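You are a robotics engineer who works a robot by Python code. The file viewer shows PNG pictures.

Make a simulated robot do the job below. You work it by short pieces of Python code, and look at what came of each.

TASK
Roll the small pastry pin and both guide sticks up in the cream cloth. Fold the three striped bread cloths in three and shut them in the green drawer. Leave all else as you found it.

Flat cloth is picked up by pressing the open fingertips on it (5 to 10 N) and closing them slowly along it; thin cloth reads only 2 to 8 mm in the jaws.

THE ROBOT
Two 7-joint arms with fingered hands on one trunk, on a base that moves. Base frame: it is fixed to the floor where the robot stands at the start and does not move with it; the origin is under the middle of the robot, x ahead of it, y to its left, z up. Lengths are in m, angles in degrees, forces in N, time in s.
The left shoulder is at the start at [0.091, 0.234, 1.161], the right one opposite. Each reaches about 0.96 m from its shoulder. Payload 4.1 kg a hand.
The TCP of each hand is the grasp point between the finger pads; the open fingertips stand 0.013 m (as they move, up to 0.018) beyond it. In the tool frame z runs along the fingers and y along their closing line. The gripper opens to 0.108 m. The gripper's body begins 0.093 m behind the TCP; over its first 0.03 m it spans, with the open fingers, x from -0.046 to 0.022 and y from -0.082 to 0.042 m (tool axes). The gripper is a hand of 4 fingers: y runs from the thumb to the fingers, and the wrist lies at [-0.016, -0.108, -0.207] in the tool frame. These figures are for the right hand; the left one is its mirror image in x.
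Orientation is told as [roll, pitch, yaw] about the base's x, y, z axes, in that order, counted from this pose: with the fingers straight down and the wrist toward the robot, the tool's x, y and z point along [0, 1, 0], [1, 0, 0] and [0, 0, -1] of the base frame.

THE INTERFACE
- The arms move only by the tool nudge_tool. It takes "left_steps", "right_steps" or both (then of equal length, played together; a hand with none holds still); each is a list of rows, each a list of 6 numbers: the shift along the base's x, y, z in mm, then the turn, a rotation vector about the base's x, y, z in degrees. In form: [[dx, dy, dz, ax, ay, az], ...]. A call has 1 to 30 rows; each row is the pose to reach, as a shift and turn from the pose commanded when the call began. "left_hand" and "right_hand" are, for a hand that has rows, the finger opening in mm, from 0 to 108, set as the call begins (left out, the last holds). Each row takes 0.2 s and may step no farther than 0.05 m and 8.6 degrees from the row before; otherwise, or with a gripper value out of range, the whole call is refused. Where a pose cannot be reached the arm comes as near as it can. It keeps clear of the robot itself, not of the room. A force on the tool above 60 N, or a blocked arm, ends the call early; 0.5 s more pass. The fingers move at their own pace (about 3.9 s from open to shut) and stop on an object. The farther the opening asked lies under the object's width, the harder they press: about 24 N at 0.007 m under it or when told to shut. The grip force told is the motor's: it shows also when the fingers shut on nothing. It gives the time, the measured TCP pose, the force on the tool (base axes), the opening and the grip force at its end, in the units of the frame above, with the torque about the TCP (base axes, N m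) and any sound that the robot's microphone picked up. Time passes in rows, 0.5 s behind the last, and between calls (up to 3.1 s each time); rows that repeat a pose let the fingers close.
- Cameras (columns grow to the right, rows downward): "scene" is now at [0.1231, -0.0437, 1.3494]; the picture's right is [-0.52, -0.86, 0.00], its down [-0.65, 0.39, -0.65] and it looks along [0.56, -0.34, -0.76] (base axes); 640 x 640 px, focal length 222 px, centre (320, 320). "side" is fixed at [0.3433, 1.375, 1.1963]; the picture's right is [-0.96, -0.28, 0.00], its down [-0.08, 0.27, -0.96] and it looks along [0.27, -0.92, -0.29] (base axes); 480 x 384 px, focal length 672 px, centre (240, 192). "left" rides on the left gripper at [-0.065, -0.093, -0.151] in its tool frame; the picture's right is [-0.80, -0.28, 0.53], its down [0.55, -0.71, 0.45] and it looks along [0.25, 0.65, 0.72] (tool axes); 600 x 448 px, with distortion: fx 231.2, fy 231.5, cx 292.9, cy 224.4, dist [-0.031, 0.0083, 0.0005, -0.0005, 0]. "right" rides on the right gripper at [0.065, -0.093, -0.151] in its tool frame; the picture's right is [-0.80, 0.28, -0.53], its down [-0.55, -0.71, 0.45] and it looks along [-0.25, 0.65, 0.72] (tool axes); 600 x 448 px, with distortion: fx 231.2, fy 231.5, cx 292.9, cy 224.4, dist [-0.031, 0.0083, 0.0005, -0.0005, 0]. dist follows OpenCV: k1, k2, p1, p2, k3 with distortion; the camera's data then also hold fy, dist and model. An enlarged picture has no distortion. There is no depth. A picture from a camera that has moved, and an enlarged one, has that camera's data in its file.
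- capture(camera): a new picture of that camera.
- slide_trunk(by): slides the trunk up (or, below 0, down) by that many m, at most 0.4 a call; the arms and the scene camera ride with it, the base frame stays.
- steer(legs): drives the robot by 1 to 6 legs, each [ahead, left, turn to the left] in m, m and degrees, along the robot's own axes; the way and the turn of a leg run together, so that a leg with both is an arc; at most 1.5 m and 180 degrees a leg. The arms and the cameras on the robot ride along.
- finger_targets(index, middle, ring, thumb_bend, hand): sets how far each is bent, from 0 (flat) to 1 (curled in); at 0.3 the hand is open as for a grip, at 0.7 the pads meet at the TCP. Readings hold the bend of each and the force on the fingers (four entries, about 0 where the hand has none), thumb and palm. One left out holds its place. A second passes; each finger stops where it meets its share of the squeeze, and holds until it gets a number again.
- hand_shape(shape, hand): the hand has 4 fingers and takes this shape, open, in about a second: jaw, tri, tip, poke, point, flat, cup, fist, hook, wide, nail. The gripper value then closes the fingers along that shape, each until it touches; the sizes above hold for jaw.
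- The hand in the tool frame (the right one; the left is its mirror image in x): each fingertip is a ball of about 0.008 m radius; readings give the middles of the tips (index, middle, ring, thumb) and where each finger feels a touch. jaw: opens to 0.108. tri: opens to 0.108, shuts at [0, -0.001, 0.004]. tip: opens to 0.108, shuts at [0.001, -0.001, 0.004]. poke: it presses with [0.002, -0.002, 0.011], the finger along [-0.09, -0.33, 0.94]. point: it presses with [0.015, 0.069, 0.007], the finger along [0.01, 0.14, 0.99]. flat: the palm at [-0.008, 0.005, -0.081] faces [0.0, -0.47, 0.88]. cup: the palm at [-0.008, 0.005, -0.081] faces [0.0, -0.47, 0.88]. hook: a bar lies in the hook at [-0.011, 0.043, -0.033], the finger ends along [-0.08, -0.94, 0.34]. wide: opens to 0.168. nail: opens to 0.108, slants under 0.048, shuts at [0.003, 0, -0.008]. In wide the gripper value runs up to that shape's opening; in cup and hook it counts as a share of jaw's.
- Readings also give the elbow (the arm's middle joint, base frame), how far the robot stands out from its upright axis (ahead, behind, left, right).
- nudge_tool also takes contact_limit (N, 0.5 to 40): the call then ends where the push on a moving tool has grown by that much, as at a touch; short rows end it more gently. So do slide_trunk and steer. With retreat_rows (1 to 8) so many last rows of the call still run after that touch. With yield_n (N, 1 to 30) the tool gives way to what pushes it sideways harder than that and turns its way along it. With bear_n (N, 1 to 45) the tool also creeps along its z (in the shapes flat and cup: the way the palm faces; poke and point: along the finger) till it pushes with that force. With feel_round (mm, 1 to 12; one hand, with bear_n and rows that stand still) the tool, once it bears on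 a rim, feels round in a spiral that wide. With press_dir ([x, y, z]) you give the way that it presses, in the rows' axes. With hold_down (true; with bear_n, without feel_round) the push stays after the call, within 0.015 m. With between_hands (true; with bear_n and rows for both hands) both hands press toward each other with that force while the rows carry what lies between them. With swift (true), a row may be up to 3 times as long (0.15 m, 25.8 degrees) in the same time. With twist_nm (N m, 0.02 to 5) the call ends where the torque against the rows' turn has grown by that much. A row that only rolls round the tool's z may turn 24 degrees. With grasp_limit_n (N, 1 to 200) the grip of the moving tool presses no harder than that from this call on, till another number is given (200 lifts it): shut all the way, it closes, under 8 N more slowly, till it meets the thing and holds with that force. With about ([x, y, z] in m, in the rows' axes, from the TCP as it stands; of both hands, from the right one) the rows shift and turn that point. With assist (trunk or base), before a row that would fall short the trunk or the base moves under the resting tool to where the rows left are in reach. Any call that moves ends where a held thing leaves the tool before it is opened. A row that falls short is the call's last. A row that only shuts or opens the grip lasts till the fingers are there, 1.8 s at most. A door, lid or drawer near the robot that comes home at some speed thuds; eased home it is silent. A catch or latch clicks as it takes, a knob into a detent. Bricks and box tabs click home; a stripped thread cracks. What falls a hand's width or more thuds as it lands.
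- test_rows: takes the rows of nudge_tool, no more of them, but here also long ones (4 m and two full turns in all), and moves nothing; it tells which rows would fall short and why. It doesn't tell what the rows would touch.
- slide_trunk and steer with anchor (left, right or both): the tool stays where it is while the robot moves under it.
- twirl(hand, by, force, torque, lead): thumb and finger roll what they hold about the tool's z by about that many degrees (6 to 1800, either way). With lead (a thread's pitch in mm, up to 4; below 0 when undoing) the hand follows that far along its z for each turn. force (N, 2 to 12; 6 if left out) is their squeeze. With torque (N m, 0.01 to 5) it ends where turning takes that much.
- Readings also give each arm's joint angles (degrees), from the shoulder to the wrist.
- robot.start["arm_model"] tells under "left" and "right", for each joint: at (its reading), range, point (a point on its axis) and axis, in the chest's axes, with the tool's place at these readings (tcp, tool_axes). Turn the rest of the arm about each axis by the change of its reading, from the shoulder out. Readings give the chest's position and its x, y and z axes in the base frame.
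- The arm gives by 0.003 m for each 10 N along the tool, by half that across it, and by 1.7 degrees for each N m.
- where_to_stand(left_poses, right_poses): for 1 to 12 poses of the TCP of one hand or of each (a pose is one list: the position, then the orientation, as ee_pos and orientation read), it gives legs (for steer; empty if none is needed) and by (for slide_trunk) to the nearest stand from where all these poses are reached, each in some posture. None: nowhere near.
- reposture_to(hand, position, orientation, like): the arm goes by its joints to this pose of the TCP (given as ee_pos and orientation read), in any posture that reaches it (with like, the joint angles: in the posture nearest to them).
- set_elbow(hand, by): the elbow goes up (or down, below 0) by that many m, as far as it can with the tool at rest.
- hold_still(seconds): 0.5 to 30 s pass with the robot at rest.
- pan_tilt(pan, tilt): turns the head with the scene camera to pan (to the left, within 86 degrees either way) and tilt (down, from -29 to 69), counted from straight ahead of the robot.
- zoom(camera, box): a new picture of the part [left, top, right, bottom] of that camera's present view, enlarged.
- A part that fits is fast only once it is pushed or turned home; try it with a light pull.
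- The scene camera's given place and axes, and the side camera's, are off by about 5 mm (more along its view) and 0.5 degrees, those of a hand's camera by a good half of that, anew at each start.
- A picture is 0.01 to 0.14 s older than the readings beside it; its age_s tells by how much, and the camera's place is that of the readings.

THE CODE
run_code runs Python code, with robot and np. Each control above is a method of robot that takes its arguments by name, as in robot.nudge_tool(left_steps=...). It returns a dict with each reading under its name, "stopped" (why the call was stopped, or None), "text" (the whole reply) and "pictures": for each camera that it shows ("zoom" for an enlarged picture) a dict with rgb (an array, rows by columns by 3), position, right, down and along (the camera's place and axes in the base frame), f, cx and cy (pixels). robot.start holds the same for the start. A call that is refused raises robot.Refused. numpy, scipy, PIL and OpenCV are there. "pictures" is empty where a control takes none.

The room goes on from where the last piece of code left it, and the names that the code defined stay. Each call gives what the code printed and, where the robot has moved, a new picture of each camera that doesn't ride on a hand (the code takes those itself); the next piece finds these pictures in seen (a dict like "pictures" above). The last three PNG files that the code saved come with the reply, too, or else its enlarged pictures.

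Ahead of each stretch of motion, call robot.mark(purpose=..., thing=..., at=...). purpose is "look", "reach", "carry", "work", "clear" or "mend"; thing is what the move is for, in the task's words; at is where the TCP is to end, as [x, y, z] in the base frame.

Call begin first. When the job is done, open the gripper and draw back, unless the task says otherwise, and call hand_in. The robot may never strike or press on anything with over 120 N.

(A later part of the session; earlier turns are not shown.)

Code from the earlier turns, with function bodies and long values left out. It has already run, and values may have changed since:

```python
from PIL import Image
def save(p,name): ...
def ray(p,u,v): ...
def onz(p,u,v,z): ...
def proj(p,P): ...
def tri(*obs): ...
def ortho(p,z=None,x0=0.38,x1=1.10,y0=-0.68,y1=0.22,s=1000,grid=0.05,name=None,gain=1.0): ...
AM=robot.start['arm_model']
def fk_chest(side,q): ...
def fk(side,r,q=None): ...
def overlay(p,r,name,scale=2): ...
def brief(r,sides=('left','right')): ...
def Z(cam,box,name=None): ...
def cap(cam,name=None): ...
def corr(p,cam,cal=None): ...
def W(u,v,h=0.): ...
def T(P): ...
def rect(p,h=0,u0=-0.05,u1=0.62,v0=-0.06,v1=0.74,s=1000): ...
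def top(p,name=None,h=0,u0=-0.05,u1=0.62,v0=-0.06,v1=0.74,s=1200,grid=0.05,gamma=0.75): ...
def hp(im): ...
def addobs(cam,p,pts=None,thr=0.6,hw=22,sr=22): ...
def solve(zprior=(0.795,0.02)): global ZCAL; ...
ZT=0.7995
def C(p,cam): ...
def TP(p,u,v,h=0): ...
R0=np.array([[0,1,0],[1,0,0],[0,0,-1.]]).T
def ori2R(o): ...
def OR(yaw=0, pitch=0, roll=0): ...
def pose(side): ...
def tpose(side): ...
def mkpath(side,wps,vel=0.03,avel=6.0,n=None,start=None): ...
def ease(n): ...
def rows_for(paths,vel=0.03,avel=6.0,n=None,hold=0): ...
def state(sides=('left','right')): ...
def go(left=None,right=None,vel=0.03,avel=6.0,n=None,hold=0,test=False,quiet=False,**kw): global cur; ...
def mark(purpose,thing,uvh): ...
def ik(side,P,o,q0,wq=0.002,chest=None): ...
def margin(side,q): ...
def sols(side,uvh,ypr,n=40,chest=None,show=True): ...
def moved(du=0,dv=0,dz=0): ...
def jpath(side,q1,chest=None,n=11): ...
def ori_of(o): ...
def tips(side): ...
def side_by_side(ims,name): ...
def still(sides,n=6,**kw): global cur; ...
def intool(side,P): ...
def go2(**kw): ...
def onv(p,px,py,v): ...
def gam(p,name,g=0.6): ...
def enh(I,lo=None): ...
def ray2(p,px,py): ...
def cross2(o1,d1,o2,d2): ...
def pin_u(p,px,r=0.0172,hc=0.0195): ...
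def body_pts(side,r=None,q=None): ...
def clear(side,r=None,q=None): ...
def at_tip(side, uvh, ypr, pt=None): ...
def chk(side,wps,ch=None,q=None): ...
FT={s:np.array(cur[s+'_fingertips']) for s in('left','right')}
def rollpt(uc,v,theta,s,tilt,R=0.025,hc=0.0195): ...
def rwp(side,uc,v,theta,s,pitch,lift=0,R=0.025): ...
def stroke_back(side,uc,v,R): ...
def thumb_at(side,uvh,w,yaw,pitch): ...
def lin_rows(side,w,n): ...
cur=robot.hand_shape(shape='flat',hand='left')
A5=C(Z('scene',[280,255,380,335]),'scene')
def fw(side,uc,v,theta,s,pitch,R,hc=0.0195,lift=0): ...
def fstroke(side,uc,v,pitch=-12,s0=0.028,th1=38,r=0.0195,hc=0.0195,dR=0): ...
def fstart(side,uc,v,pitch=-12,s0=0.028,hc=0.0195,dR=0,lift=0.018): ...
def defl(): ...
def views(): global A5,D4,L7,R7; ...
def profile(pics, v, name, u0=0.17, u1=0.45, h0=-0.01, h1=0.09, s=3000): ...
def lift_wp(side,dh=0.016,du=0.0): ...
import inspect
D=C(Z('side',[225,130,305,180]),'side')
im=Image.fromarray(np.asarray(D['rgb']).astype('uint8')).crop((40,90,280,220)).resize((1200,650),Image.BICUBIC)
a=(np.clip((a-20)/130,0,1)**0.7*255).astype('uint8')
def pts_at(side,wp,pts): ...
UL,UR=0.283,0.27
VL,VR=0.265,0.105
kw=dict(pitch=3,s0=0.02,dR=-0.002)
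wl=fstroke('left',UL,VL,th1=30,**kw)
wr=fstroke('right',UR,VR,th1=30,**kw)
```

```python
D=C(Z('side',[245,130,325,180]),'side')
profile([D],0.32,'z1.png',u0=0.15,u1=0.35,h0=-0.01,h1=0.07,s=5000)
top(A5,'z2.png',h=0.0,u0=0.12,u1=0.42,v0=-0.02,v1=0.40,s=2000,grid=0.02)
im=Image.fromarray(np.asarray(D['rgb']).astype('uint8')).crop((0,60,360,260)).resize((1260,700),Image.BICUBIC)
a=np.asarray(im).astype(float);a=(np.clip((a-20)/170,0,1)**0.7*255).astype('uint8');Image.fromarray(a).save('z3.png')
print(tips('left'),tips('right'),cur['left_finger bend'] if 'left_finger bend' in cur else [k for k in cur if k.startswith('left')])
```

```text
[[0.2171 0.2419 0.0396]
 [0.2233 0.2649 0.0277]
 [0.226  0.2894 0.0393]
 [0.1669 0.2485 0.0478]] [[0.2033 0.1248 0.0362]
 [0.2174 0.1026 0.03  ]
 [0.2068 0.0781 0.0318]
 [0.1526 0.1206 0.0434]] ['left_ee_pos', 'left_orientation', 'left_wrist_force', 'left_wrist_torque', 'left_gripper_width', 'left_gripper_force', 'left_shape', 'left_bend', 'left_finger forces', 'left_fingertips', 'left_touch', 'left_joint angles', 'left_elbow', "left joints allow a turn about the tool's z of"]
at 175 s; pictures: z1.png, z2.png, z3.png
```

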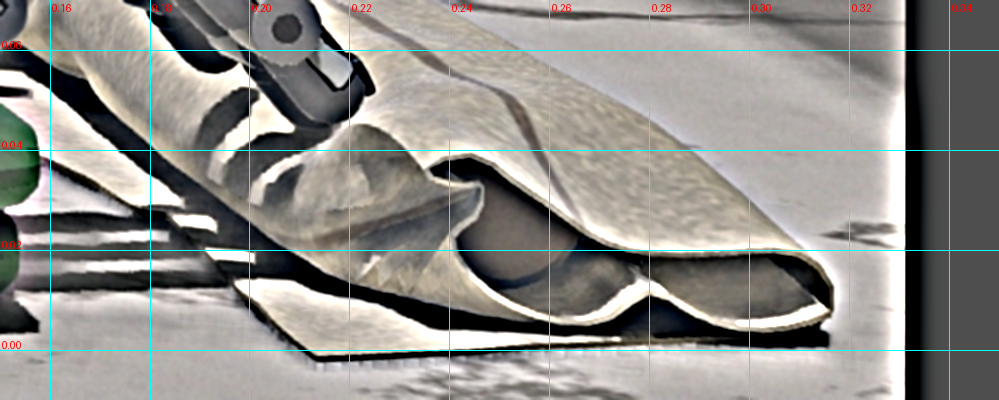

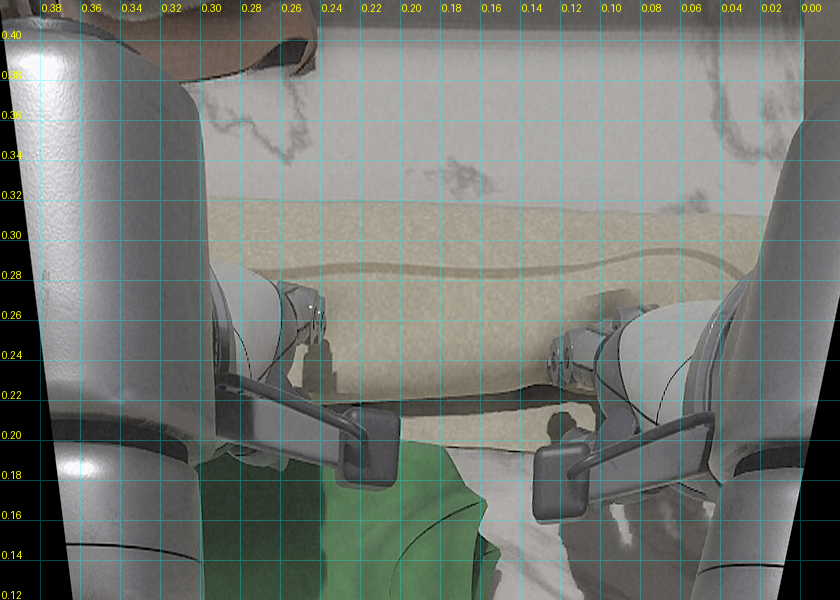

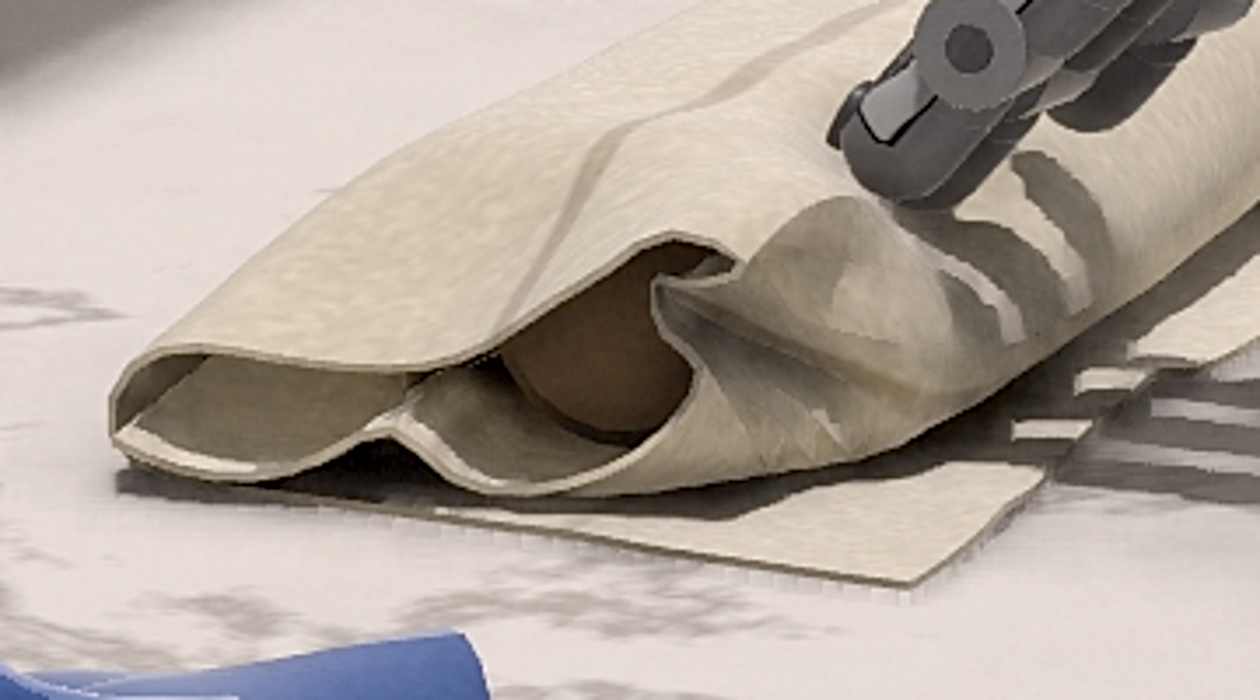

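```python
UL,UR=0.243,0.233;VL,VR=0.265,0.105
kw=dict(pitch=10,s0=0.010,dR=-0.001)
wl=fstroke('left',UL,VL,th1=26,**kw);wr=fstroke('right',UR,VR,th1=26,**kw)
print(pts_at('left',wl[-1],[FT[ 'left'][i] for i in range(4)]))
mark('work','roll the cream cloth onto its end',wl[-1])
go2(left=[lift_wp('left',0.026,0.0)]+fstart('left',UL,VL,lift=0.02,**kw),right=[lift_wp('right',0.026,0.0)]+fstart('right',UR,VR,lift=0.02,**kw),vel=0.015,avel=3)
defl()
go2(left=wl,right=wr,vel=0.01);defl();views()
```

```text
[[0.1875 0.2414 0.0484]
 [0.2009 0.265  0.0406]
 [0.1976 0.2881 0.0466]
 [0.1379 0.249  0.0599]]
t 177.1 stopped: None
  left uvh [0.1496 0.2715 0.0348] ypr [-9.4  9.5 -0.3] F [ 1.  -1.7  4.3] w 0.0 gf 0.0 ff [0.0, 0.1, 0.1, 0.1, 0.1, 0.0]
    q [63.0, 40.0, -70.9, 113.7, 44.7, -82.2, 76.8] elbow [-0.045  0.62   0.243]
  right uvh [0.1405 0.0989 0.0355] ypr [ 7.9  8.9 -0.3] F [ 2.8 -1.5  9.5] w 0.0 gf 0.1 ff [0.1, 0.0, 0.0, 0.0, 0.0, 0.1]
    q [51.3, 45.1, -58.8, 119.2, 41.1, -86.9, 68.2] elbow [-0.093 -0.224  0.201]
  >> ["left joints allow a turn about the tool's z of: [220.0, -40.0]", "right joints allow a turn about the tool's z of: [50.0, -230.0]"]
left mid tip defl [ 0.3  2.7 -2.6] tip [0.2696 0.2643 0.0388]
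right mid tip defl [-1.4  1.8 -2.8] tip [0.2602 0.1034 0.0414]
t 179.4 stopped: None
  left uvh [0.0835 0.2711 0.0381] ypr [-8.9 10.2  0. ] F [-1.7 -1.   2. ] w 0.0 gf 0.0 ff [0.0, 0.0, 0.0, 0.0, 0.1, 0.0]
    q [60.5, 41.3, -71.4, 125.5, 42.5, -89.5, 84.1] elbow [-0.055  0.632  0.231]
  right uvh [0.0722 0.0995 0.0369] ypr [ 8.  10.4  0.2] F [0.  1.7 3. ] w 0.1037 gf 0.1 ff [0.1, 0.0, 0.0, 0.0, 0.1, 0.0]
    q [48.1, 47.6, -59.7, 131.0, 40.4, -92.3, 74.7] elbow [-0.111 -0.242  0.194]
  >> ["left joints allow a turn about the tool's z of: [240.0, -50.0]", "right joints allow a turn about the tool's z of: [50.0, -240.0]"]
left mid tip defl [-0.8 -3.3  4.3] tip [0.1964 0.2649 0.035 ]
right mid tip defl [-1.2 -7.8  7.9] tip [0.1808 0.1026 0.0308]
at 180 s; pictures: scene, side, z3.png, z2.png, z1.png
```

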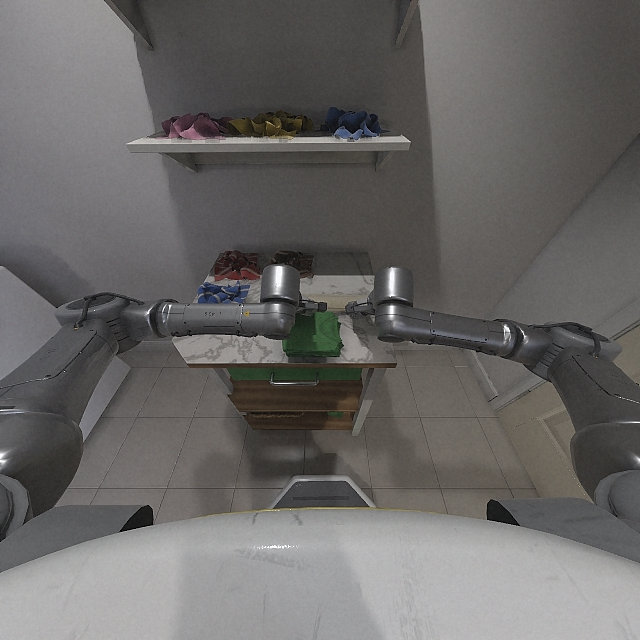

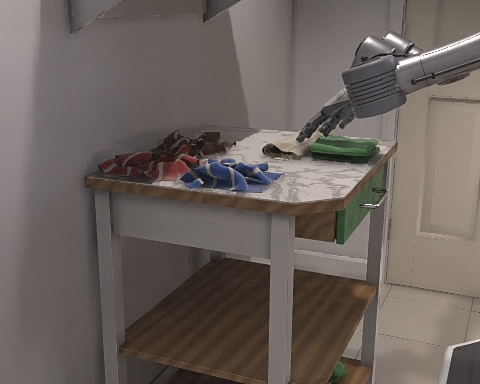

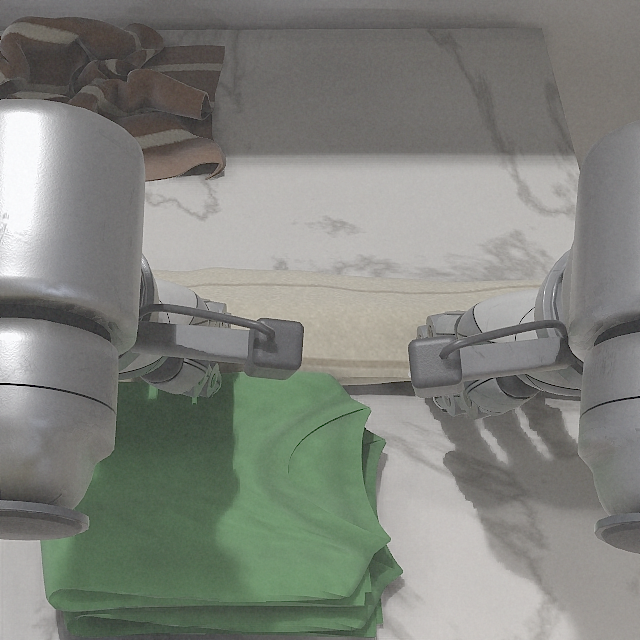

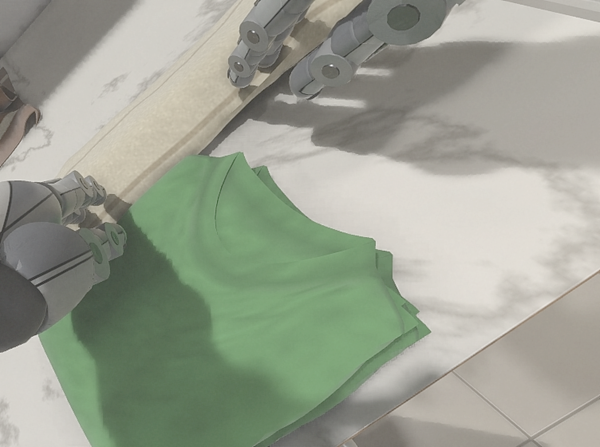

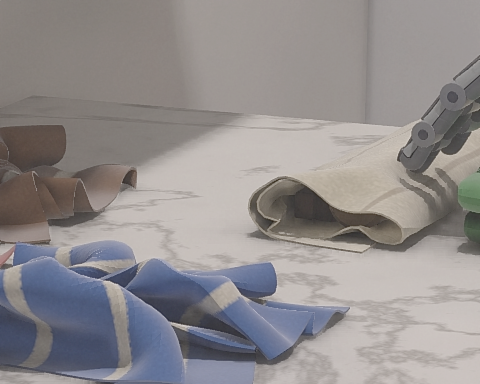

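```python
state()
S1=C(Z('scene',[185,240,320,320]),'scene');gam(S1,'z1.png')
D1=C(Z('side',[90,120,290,200]),'side');gam(D1,'z2.png')
top(S1,'z3.png',h=0.01,u0=0.10,u1=0.62,v0=0.20,v1=0.74,s=1800,grid=0.05)
```

```text
t 179.4 stopped: None
  left uvh [0.0835 0.2711 0.0381] ypr [-8.9 10.2  0. ] F [-1.7 -1.   2. ] w 0.0 gf 0.0 ff [0.0, 0.0, 0.0, 0.0, 0.1, 0.0]
    q [60.5, 41.3, -71.4, 125.5, 42.5, -89.5, 84.1] elbow [-0.055  0.632  0.231]
  right uvh [0.0722 0.0995 0.0369] ypr [ 8.  10.4  0.2] F [0.  1.7 3. ] w 0.1037 gf 0.1 ff [0.1, 0.0, 0.0, 0.0, 0.1, 0.0]
    q [48.1, 47.6, -59.7, 131.0, 40.4, -92.3, 74.7] elbow [-0.111 -0.242  0.194]
at 180 s; pictures: z1.png, z2.png, z3.png
```

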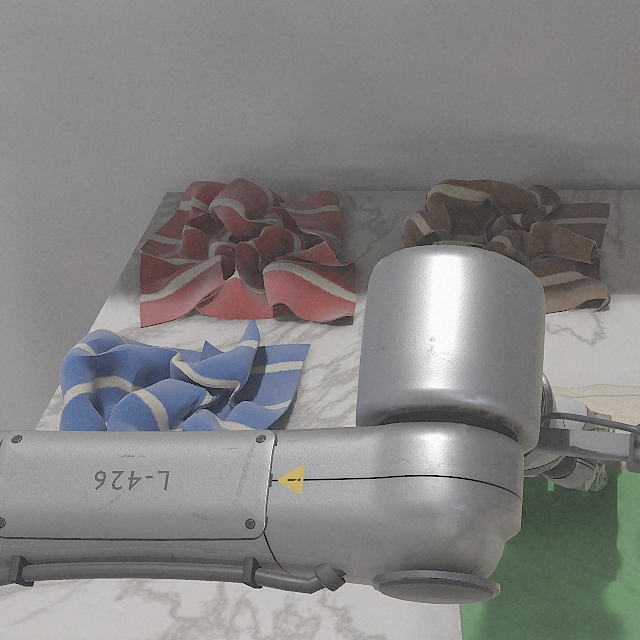

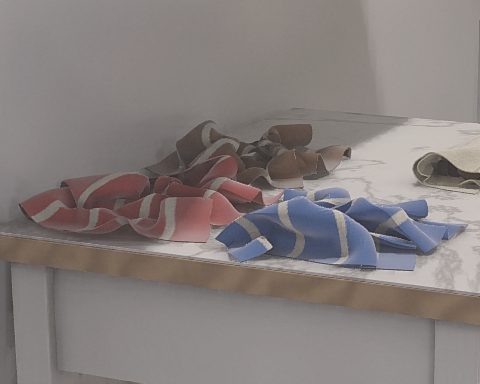

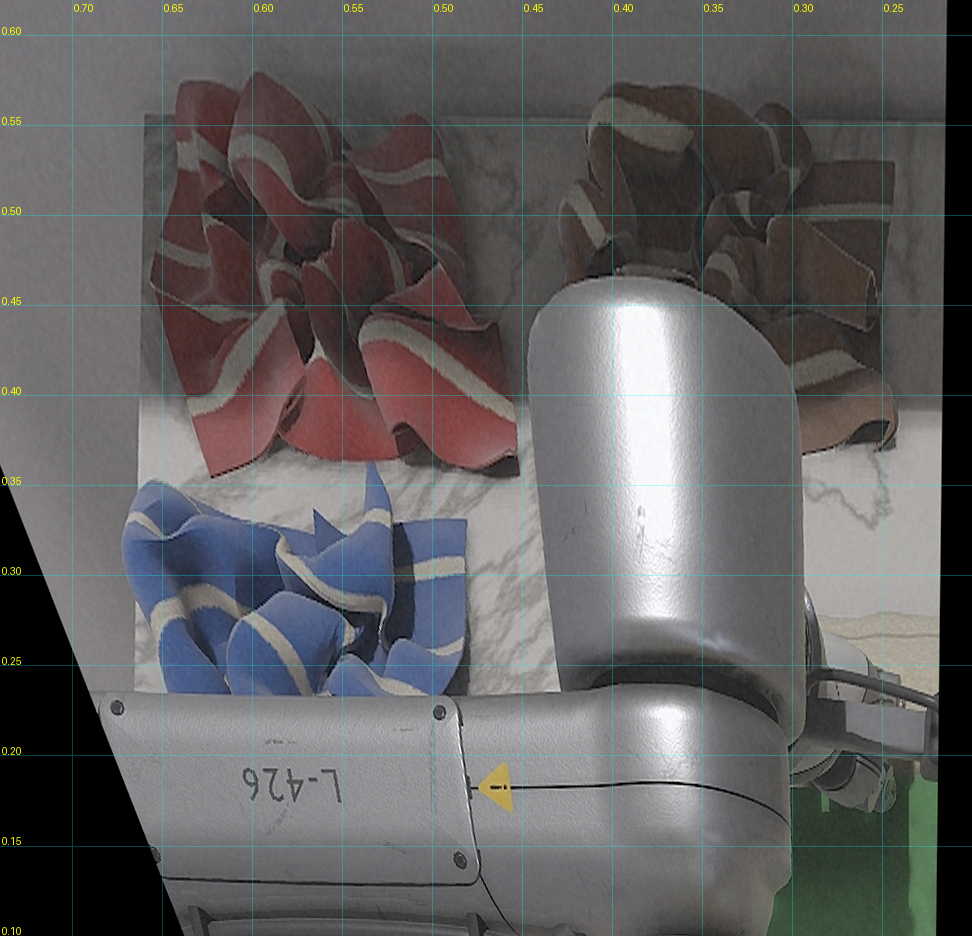

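```python
Dd=C(Z('side',[310,130,430,250]),'side');gam(Dd,'z1.png')
Sd=C(Z('scene',[220,345,380,425]),'scene');gam(Sd,'z2.png')
Rr=C(cap('right'),'right');gam(Rr,'z3.png')
print(cur['text'])
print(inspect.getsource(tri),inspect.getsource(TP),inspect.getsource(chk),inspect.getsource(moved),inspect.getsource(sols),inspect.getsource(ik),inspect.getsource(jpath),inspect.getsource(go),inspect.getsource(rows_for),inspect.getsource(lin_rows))
```

```text
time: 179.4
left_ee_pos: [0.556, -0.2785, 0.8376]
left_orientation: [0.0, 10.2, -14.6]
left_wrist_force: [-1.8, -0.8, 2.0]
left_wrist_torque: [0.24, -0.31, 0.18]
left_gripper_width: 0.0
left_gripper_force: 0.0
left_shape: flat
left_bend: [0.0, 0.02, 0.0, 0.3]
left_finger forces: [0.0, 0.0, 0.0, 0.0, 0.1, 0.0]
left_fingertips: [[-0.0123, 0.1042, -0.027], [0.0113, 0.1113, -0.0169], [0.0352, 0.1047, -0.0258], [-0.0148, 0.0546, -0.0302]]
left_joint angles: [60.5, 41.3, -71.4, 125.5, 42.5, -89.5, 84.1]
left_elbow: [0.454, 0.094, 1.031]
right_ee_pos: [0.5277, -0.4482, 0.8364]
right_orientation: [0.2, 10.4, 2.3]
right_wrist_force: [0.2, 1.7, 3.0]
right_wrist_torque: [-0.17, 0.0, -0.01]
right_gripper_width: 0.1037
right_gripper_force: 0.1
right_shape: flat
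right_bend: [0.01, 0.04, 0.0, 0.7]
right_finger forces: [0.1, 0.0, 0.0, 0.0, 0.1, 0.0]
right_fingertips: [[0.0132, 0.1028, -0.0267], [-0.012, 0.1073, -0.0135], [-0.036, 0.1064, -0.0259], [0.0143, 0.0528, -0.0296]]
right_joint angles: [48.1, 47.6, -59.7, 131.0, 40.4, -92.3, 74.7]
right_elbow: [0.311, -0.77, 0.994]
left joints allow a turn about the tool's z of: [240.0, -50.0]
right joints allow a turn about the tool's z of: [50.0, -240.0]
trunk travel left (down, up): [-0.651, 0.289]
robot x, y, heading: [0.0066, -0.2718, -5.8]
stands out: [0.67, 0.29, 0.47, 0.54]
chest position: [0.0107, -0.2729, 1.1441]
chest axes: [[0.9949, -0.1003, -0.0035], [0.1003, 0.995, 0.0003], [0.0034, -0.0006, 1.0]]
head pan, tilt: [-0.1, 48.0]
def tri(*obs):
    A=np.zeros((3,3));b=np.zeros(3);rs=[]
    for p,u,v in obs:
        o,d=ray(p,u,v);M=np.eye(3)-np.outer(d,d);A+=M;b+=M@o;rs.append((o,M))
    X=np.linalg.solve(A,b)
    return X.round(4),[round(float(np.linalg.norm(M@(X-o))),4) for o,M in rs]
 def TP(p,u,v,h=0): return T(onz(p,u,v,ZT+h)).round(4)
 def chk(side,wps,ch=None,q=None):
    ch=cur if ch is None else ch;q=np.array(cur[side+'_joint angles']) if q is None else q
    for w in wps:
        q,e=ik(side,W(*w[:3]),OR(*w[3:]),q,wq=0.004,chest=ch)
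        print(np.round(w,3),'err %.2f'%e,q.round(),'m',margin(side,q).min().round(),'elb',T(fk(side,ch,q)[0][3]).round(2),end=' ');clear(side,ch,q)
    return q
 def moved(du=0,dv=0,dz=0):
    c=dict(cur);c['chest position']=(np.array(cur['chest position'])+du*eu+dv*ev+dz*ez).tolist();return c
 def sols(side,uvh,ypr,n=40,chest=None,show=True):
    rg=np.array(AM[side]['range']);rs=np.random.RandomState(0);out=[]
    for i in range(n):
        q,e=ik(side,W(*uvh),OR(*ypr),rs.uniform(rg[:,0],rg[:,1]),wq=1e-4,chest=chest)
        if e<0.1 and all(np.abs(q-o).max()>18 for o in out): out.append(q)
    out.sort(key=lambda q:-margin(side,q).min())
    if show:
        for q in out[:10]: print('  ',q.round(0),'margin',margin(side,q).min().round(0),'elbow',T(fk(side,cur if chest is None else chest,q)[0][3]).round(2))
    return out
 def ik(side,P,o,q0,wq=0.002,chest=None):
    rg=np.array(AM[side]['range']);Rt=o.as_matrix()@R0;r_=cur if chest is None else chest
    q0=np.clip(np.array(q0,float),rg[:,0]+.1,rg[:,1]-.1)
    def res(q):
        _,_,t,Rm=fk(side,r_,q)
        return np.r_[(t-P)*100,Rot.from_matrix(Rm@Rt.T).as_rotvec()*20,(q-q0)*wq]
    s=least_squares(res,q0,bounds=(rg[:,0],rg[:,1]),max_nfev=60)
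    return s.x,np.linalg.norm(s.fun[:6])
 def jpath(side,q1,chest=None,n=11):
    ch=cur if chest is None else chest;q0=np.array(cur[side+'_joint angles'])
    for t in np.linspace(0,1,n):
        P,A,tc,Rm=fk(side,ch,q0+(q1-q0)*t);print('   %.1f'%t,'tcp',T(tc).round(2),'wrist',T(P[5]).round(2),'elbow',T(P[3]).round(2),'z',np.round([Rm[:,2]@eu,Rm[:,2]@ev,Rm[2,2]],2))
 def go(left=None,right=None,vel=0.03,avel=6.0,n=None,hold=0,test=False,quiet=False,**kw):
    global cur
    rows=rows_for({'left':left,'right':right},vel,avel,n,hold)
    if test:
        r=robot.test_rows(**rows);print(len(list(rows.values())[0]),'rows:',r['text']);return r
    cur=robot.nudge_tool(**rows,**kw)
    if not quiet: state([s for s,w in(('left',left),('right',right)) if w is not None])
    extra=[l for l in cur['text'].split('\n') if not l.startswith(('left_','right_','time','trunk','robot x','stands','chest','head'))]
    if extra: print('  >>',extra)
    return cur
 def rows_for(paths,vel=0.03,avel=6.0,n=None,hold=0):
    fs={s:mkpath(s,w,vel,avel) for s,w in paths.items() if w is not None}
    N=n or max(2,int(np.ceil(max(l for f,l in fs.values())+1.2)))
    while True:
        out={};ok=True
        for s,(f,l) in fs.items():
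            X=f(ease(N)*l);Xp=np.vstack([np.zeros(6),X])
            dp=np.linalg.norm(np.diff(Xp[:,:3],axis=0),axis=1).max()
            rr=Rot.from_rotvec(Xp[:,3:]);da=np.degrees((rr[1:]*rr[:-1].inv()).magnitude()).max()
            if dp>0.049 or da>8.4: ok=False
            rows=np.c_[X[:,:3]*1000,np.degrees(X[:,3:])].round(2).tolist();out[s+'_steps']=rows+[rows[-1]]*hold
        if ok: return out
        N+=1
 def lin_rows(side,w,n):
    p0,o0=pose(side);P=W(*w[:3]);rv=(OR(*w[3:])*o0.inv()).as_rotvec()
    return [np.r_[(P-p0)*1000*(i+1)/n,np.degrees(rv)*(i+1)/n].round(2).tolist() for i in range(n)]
at 180 s; pictures: z1.png, z2.png, z3.png
```

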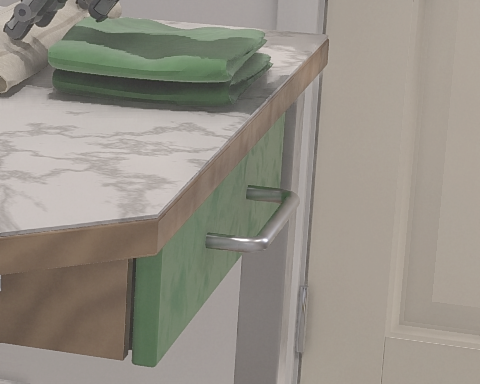

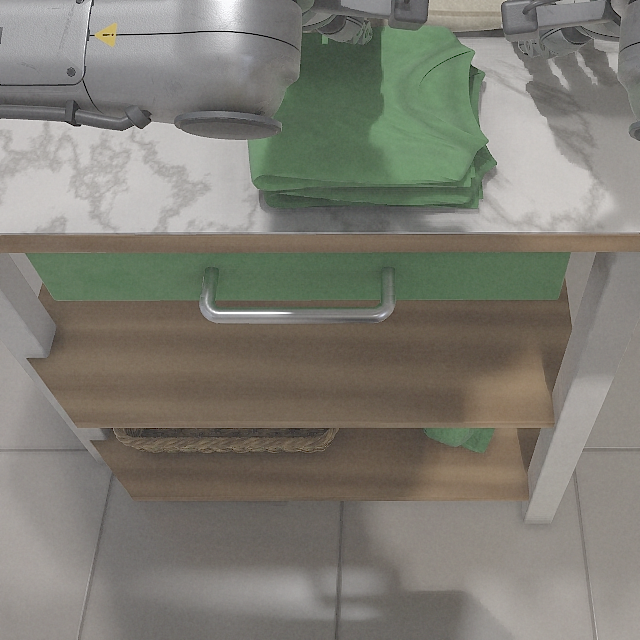

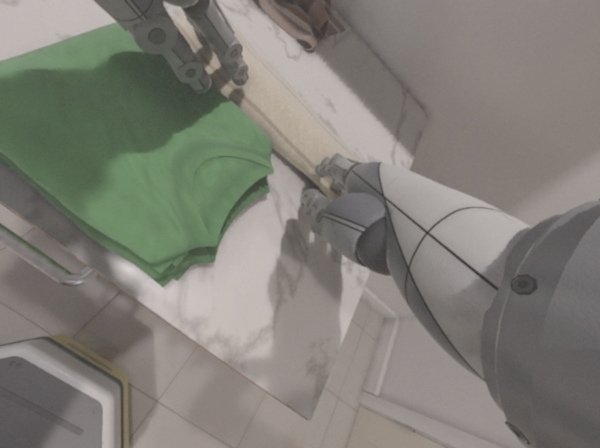

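```python
for nm,a,b in[('Lpost',(210,271),(208,240)),('Rpost',(387,271),(248,191)),('Lbend',(209,312),(260,243)),('Rbend',(387,312),(292,199)),('frontBL',(52,300),(156,366)),('tableFR',None,None)]:
    if a is None: continue
    X,e=tri((Sd,*a),(Dd,*b));print(nm,T(X).round(4),e)
for px in[(132,362),(156,366),(127,358),(128,260),(135,256),(160,252)]: print(px,onv(Dd,*px,0.515))
print('bar mid',[TP(Sd,298,316,h) for h in(-0.085,-0.09,-0.095)])
print('front BR',TP(Sd,559,299,-0.145),'BL',TP(Sd,52,300,-0.145),'edge',TP(Sd,300,233,0),TP(Sd,300,252,-0.028))
```

```text
Lpost [ 0.0144  0.371  -0.0814] [0.0017, 0.0017]
Rpost [ 0.0123  0.2317 -0.0804] [0.002, 0.002]
Lbend [-0.0223  0.3667 -0.0799] [0.0004, 0.0004]
Rbend [-0.0221  0.2317 -0.0827] [0.001, 0.001]
frontBL [ 0.0175  0.5112 -0.1328] [0.0019, 0.0019]
(132, 362) [ 0.0353  0.515  -0.1299]
(156, 366) [ 0.0183  0.515  -0.1304]
(127, 358) [ 0.039   0.515  -0.1274]
(128, 260) [ 0.0411  0.515  -0.0562]
(135, 256) [ 0.0364  0.515  -0.0527]
(160, 252) [ 0.0192  0.515  -0.0478]
bar mid [array([-0.0245,  0.2995, -0.085 ]), array([-0.0221,  0.3002, -0.09  ]), array([-0.0197,  0.3008, -0.095 ])]
front BR [ 0.0165  0.0873 -0.145 ] BL [ 0.0215  0.5159 -0.145 ] edge [-0.0026  0.2919  0.    ] [-0.0019  0.2944 -0.028 ]
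at 180 s; pictures: none, as the robot has not moved
```

```python
print(AM['right']['range'],AM['left']['range'])
for du,dv,dz in[(-0.26,0.20,0),(-0.26,0.26,0),(-0.26,0.2,-0.1)]:
    ch=moved(du,dv,dz);print('--',du,dv,dz)
    chk('right',[(0.07+du,0.10+dv,0.10+dz,8,5,0),(-0.12,0.30,0.02,4,-30,0),(-0.08,0.30,-0.055,0,-60,0),(-0.018,0.30,-0.086,0,-60,0),(-0.15,0.30,-0.086,0,-60,0),(-0.29,0.30,-0.086,0,-60,0)],ch)
print('reach for red/brown')
for du,dv,dz in[(-0.02,0.30,0),(-0.04,0.30,-0.05)]:
    ch=moved(du,dv,dz);print('--',du,dv,dz)
    chk('right',[(0.2,0.48,0.1,20,0,0),(0.39,0.475,0.014,20,-2,0)],ch)
    chk('left',[(0.2,0.62,0.1,-20,0,0),(0.39,0.61,0.014,-20,-2,0)],ch)
```

```text
[[-66.0, 170.0], [-23.0, 147.0], [-147.0, 147.0], [2.0, 144.0], [-164.0, 164.0], [-115.0, 115.0], [-172.0, 172.0]] [[-66.0, 170.0], [-23.0, 147.0], [-147.0, 147.0], [2.0, 144.0], [-164.0, 164.0], [-115.0, 115.0], [-172.0, 172.0]]
-- -0.26 0.2 0
[-0.19  0.3   0.1   8.    5.    0.  ] err 0.00 [ 52.  50. -56. 137.  42. -96.  77.] m 7.0 elb [-0.36 -0.05  0.22] right
[-1.2e-01  3.0e-01  2.0e-02  4.0e+00 -3.0e+01  0.0e+00] err 0.01 [ 36.  46. -71. 121. -20. -75.  88.] m 23.0 elb [-0.43 -0.05  0.13] right
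[-8.0e-02  3.0e-01 -5.5e-02  0.0e+00 -6.0e+01  0.0e+00] err 0.01 [ 36.  37. -85.  87. -62. -77. 125.] m 38.0 elb [-0.42  0.    0.09] right
[-1.8e-02  3.0e-01 -8.6e-02  0.0e+00 -6.0e+01  0.0e+00] err 0.00 [ 39.  32. -85.  71. -62. -70. 134.] m 38.0 elb [-0.4   0.04  0.09] right
[ -0.15    0.3    -0.086   0.    -60.      0.   ] err 0.00 [ 30.  37. -88.  90. -67. -82. 124.] m 33.0 elb [-0.46 -0.    0.07] right
[ -0.29    0.3    -0.086   0.    -60.      0.   ] err 0.00 [ 19.  39. -94. 101. -78. -93. 118.] m 22.0 elb [-0.53 -0.02  0.05] right
-- -0.26 0.26 0
[-0.19  0.36  0.1   8.    5.    0.  ] err 0.00 [ 52.  50. -56. 137.  42. -96.  77.] m 7.0 elb [-0.36  0.01  0.22] right
[-1.2e-01  3.0e-01  2.0e-02  4.0e+00 -3.0e+01  0.0e+00] err 0.01 [ 29.  53. -64. 123. -19. -66.  86.] m 21.0 elb [-0.47 -0.03  0.14] right
[-8.0e-02  3.0e-01 -5.5e-02  0.0e+00 -6.0e+01  0.0e+00] err 0.01 [ 30.  43. -78.  88. -67. -70. 128.] m 44.0 elb [-0.46  0.02  0.1 ] right
[-1.8e-02  3.0e-01 -8.6e-02  0.0e+00 -6.0e+01  0.0e+00] err 0.00 [ 35.  38. -78.  72. -68. -65. 137.] m 35.0 elb [-0.43  0.06  0.09] right
[ -0.15    0.3    -0.086   0.    -60.      0.   ] err 0.00 [ 24.  44. -80.  91. -73. -75. 128.] m 40.0 elb [-0.5   0.01  0.08] right
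[ -0.29    0.3    -0.086   0.    -60.      0.   ] err 0.00 [ 13.  47. -85. 103. -83. -86. 123.] m 29.0 elb [-0.57 -0.01  0.07] right
-- -0.26 0.2 -0.1
[-0.19  0.3   0.    8.    5.    0.  ] err 0.00 [ 52.  50. -56. 137.  42. -96.  77.] m 7.0 elb [-0.36 -0.05  0.12] right
[-1.2e-01  3.0e-01  2.0e-02  4.0e+00 -3.0e+01  0.0e+00] err 0.00 [ 43.  48. -65. 132.  -7. -84.  82.] m 12.0 elb [-0.39 -0.05  0.07] right
[-8.0e-02  3.0e-01 -5.5e-02  0.0e+00 -6.0e+01  0.0e+00] err 0.01 [ 39.  43. -80. 104. -55. -78. 112.] m 37.0 elb [-0.41 -0.03  0.03] right
[-1.8e-02  3.0e-01 -8.6e-02  0.0e+00 -6.0e+01  0.0e+00] err 0.00 [ 42.  39. -80.  89. -55. -71. 120.] m 44.0 elb [-0.39 -0.    0.03] right
[ -0.15    0.3    -0.086   0.    -60.      0.   ] err 0.00 [ 32.  43. -84. 108. -62. -83. 111.] m 32.0 elb [-0.45 -0.03  0.  ] right
[ -0.29    0.3    -0.086   0.    -60.      0.   ] err 0.00 [ 21.  43. -91. 120. -76. -94. 103.] m 21.0 elb [-0.52 -0.05 -0.03] right
reach for red/brown
-- -0.02 0.3 0
[ 0.2   0.48  0.1  20.    0.    0.  ] err 0.00 [ 62.  38. -59. 106.  42. -77.  56.] m 38.0 elb [-0.06  0.14  0.24] right | wrist low [0.08 0.43 0.24] | fore low [-0.    0.25  0.2 ] | elbow low [-0.02  0.15  0.15] | cam low [0.08 0.48 0.23]
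[ 3.90e-01  4.75e-01  1.40e-02  2.00e+01 -2.00e+00  0.00e+00] err 0.01 [ 71.  17. -63.  46.  55. -47.  27.] m 40.0 elb [-0.03  0.28  0.25] right | wrist low [0.26 0.45 0.16] | fore low [0.08 0.33 0.17] | elbow low [0.   0.26 0.15] | upper low [-0.02  0.34  0.27] | cam low [0.25 0.51 0.14]
[  0.2    0.62   0.1  -20.     0.     0.  ] err 0.00 [ 65.  48. -66. 110.  47. -69.  59.] m 34.0 elb [-0.08  0.96  0.28] left | wrist low [0.04 0.64 0.21] | fore low [0.05 0.66 0.22] | cam low [0.06 0.58 0.23]
[ 3.9e-01  6.1e-01  1.4e-02 -2.0e+01 -2.0e+00  0.0e+00] err 0.01 [ 72.  23. -69.  50.  60. -45.  28.] m 46.0 elb [-0.02  0.8   0.26] left | wrist low [0.22 0.61 0.14] | fore low [0.23 0.62 0.15] | cam low [0.25 0.57 0.14]
-- -0.04 0.3 -0.05
[ 0.2   0.48  0.1  20.    0.    0.  ] err 0.00 [ 67.  38. -56. 103.  48. -79.  54.] m 36.0 elb [-0.07  0.15  0.22] right | wrist low [0.07 0.43 0.24] | fore low [0.   0.26 0.19] | elbow low [-0.02  0.15  0.13] | cam low [0.08 0.48 0.23]
[ 3.90e-01  4.75e-01  1.40e-02  2.00e+01 -2.00e+00  0.00e+00] err 0.02 [ 77.  15. -61.  38.  61. -49.  20.] m 36.0 elb [-0.04  0.31  0.23] right | wrist low [0.26 0.46 0.16] | fore low [0.07 0.34 0.17] | elbow low [-0.    0.29  0.14] | cam low [0.25 0.51 0.14]
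[  0.2    0.62   0.1  -20.     0.     0.  ] err 0.00 [ 69.  48. -63. 107.  53. -71.  55.] m 37.0 elb [-0.09  0.95  0.26] left | wrist low [0.04 0.64 0.21] | fore low [0.05 0.65 0.22] | cam low [0.06 0.58 0.23]
[ 3.9e-01  6.1e-01  1.4e-02 -2.0e+01 -2.0e+00  0.0e+00] err 0.02 [ 76.  21. -66.  44.  65. -48.  21.] m 42.0 elb [-0.04  0.78  0.24] left | wrist low [0.24 0.58 0.15] | fore low [0.24 0.61 0.15] | cam low [0.25 0.57 0.14]
at 180 s; pictures: none, as the robot has not moved
```

```python
mark('clear','the rolled cream cloth',(0.12,0.40,0.13))
go2(left=[lift_wp('left',0.035),(0.12,0.40,0.13,-14,0,0)],right=[lift_wp('right',0.035),(0.11,0.08,0.13,4,0,0)],vel=0.025)
cur=robot.hand_shape(shape='jaw',hand='right');cur=robot.hand_shape(shape='jaw',hand='left');state()
A6=C(Z('scene',[275,265,385,350]),'scene');gam(A6,'z3.png');D6=C(Z('side',[235,120,335,180]),'side');gam(D6,'z1.png');L6=C(Z('left',[200,40,600,340]),'left');gam(L6,'z2.png')
```

```text
t 183.1 stopped: None
  left uvh [0.1195 0.3999 0.1284] ypr [-13.8   0.7   0.1] F [-0.1 -1.5  0.5] w 0.0 gf 0.1 ff [0.0, 0.1, 0.1, 0.0, 0.1, 0.0]
    q [57.9, 64.1, -60.4, 133.4, 46.8, -76.7, 69.2] elbow [-0.128  0.749  0.303]
  right uvh [0.1103 0.081  0.1291] ypr [ 4.1  0.9 -0.3] F [-1.8  0.2 -0.8] w 0.1037 gf 0.0 ff [0.0, 0.0, 0.1, 0.0, 0.1, 0.1]
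    q [54.1, 51.6, -54.0, 133.9, 41.3, -95.5, 77.0] elbow [-0.098 -0.254  0.241]
  >> ["left joints allow a turn about the tool's z of: [230.0, -100.0]", "right joints allow a turn about the tool's z of: [80.0, -250.0]"]
t 184.9 stopped: None
  left uvh [0.1195 0.4    0.1284] ypr [-13.8   0.8   0.1] F [-0.2 -1.3  0.5] w 0.1037 gf 0.2 ff [0.0, 0.0, 0.1, 0.1, 0.0, 0.1]
    q [57.9, 64.1, -60.4, 133.4, 46.8, -76.7, 69.2] elbow [-0.128  0.749  0.303]
  right uvh [0.1102 0.0809 0.1291] ypr [ 4.1  0.9 -0.3] F [-1.7  0.2 -0.9] w 0.1056 gf 0.0 ff [0.0, 0.0, 0.1, 0.0, 0.0, 0.1]
    q [54.1, 51.6, -54.0, 133.9, 41.3, -95.5, 77.0] elbow [-0.098 -0.254  0.241]
at 185 s; pictures: scene, side, z3.png, z1.png, z2.png
```

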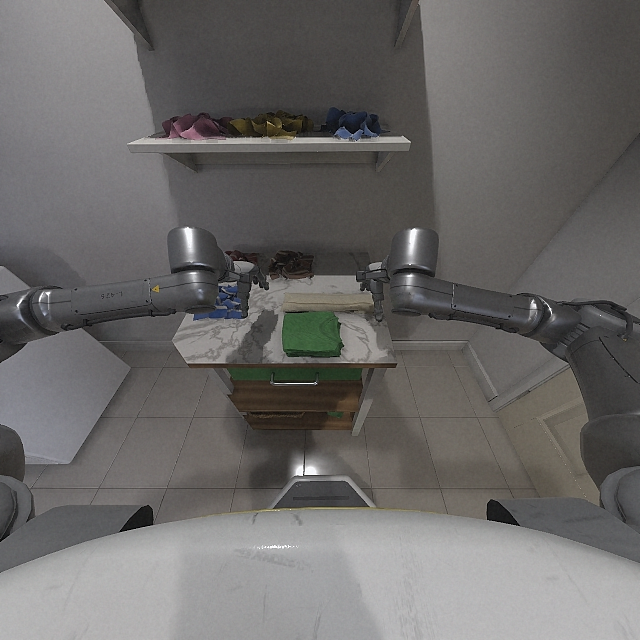

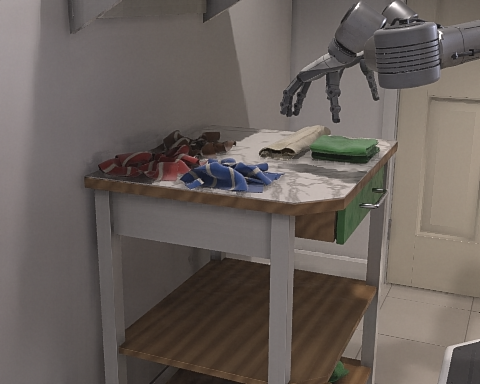

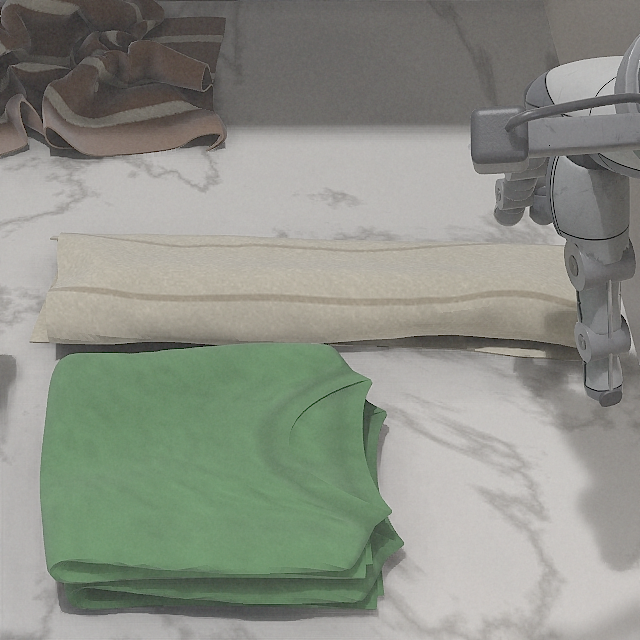

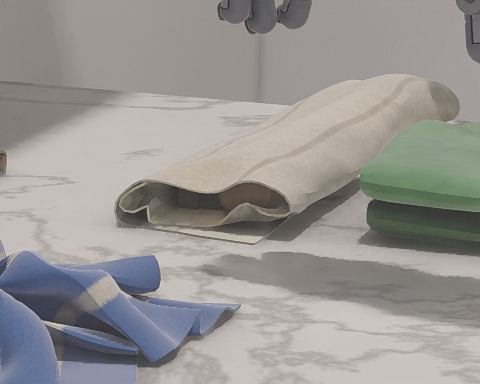

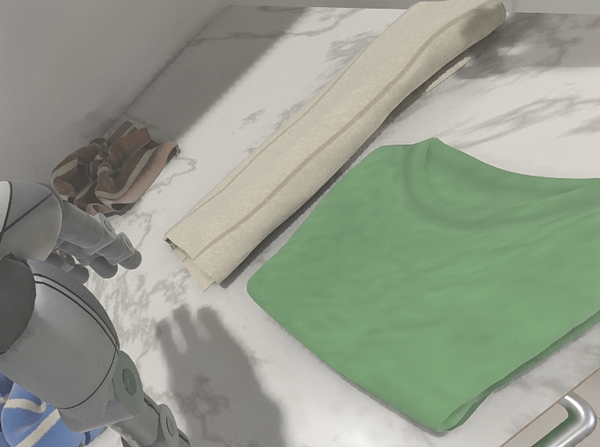

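```python
D=C(Z('side',[245,125,325,175]),'side')
profile([D],0.34,'z1.png',u0=0.15,u1=0.32,h0=-0.01,h1=0.06,s=6000)
im=Image.fromarray(np.asarray(D['rgb']).astype('uint8')).crop((60,130,340,250)).resize((1400,600),Image.BICUBIC)
a=np.asarray(im).astype(float);a=(np.clip((a-20)/170,0,1)**0.7*255).astype('uint8');Image.fromarray(a).save('z2.png')
top(A6,'z3.png',h=0.02,u0=0.10,u1=0.40,v0=-0.02,v1=0.40,s=2000,grid=0.02)
```

```text
at 185 s; pictures: z1.png, z2.png, z3.png
```

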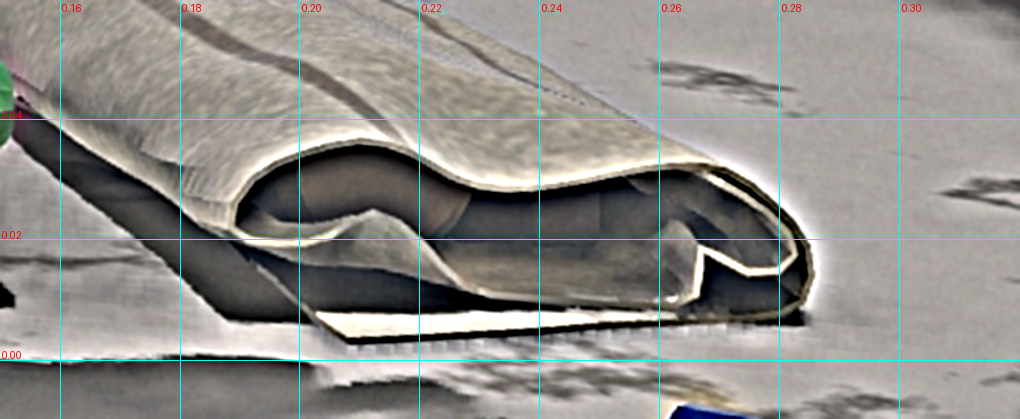

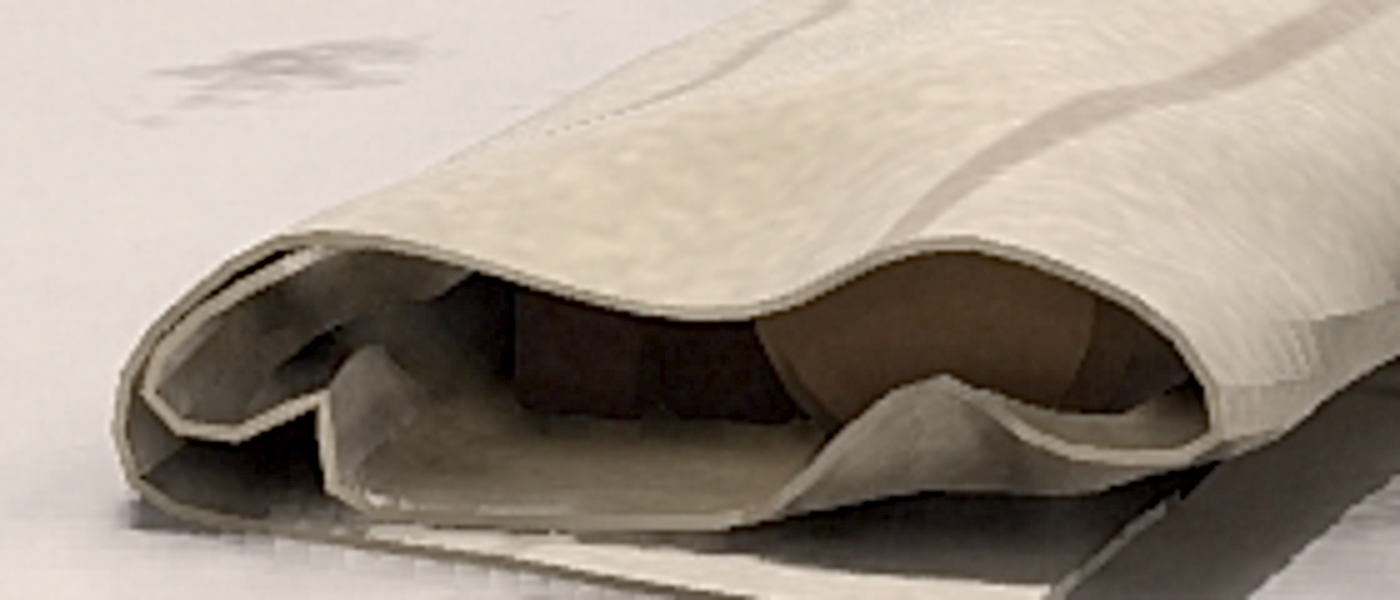

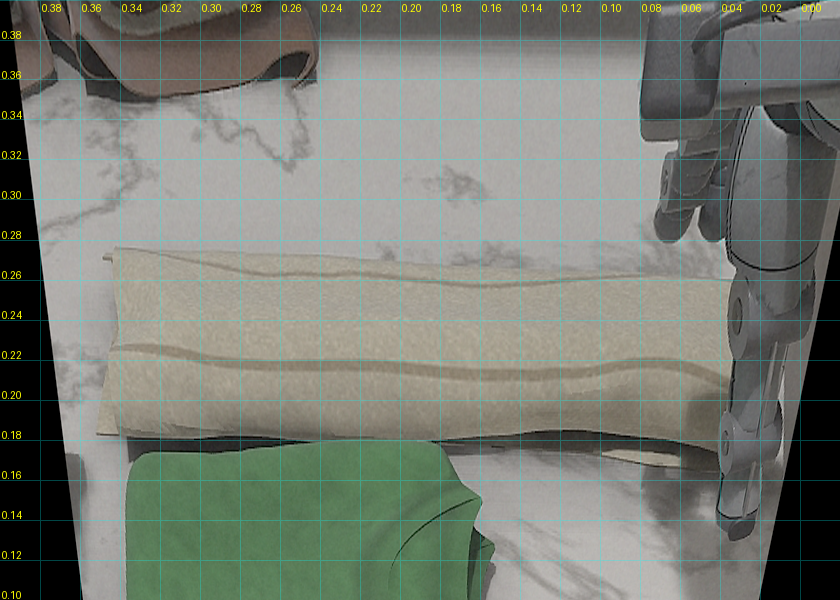

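```python
Sc=C(seen['scene'],'scene')
for px in[(131,367),(72,463),(20,463)]: print(px,TP(Sc,*px,-ZT))
for px in[(466,349),(500,412),(560,500)]: print(px,TP(Sc,*px,-ZT))
print(T(np.array([0.3433,1.375,1.1963])))
```

```text
(131, 367) [ 0.4566  1.5181 -0.7995]
(72, 463) [-0.1045  1.5138 -0.7995]
(20, 463) [-0.1012  1.7849 -0.7995]
(466, 349) [ 0.5718 -0.8439 -0.7995]
(500, 412) [ 0.1241 -0.8449 -0.7995]
(560, 500) [-0.2823 -0.9045 -0.7995]
[-0.29238953  1.89533128  0.3968    ]
at 185 s; pictures: none, as the robot has not moved
```

```python
def base():
    x,y,hd=cur['robot x, y, heading'];p=T(np.array([x,y,ZT]));return round(p[0],4),round(p[1],4),round(hd+5.7,2)
def drive_to(u,v,**kw):
    global cur
    bu,bv,dh=base();a=np.radians(dh);du,dv=u-bu,v-bv
    leg=[round(du*np.cos(a)+dv*np.sin(a),4),round(-du*np.sin(a)+dv*np.cos(a),4),round(-dh,2) if abs(dh)>0.4 else 0]
    cur=robot.steer(legs=[leg],**kw);print('leg',leg,'base',base(),'stopped',cur['stopped']);state()
print(base())
mark('reach','the green drawer handle',(-0.15,0.30,0.13))
drive_to(-0.72,0.44)
Sd=C(Z('scene',[270,285,400,385]),'scene');gam(Sd,'z2.png')
Rr=C(cap('right'),'right');gam(Rr,'z3.png')
```

```text
(np.float64(-0.4639), np.float64(0.2232), -0.1)
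leg [np.float64(-0.2565), np.float64(0.2164), 0] base (np.float64(-0.7189), np.float64(0.4393), -0.1) stopped None
t 187.5 stopped: None
  left uvh [-0.1383  0.6123  0.1294] ypr [-14.1   0.7   0.1] F [ 0.2 -1.3 -0.7] w 0.1048 gf 0.0 ff [0.0, 0.0, 0.0, 0.1, 0.0, 0.0]
    q [57.9, 64.2, -60.4, 133.5, 46.8, -76.8, 69.3] elbow [-0.383  0.962  0.303]
  right uvh [-0.149   0.2927  0.1299] ypr [ 3.9  0.5 -0.2] F [ 1.  -1.1  0.4] w 0.1056 gf 0.1 ff [0.0, 0.0, 0.0, 0.1, 0.0, 0.1]
    q [53.9, 51.8, -54.0, 134.2, 40.9, -95.4, 77.1] elbow [-0.359 -0.042  0.241]
at 188 s; pictures: scene, side, z2.png, z3.png
```

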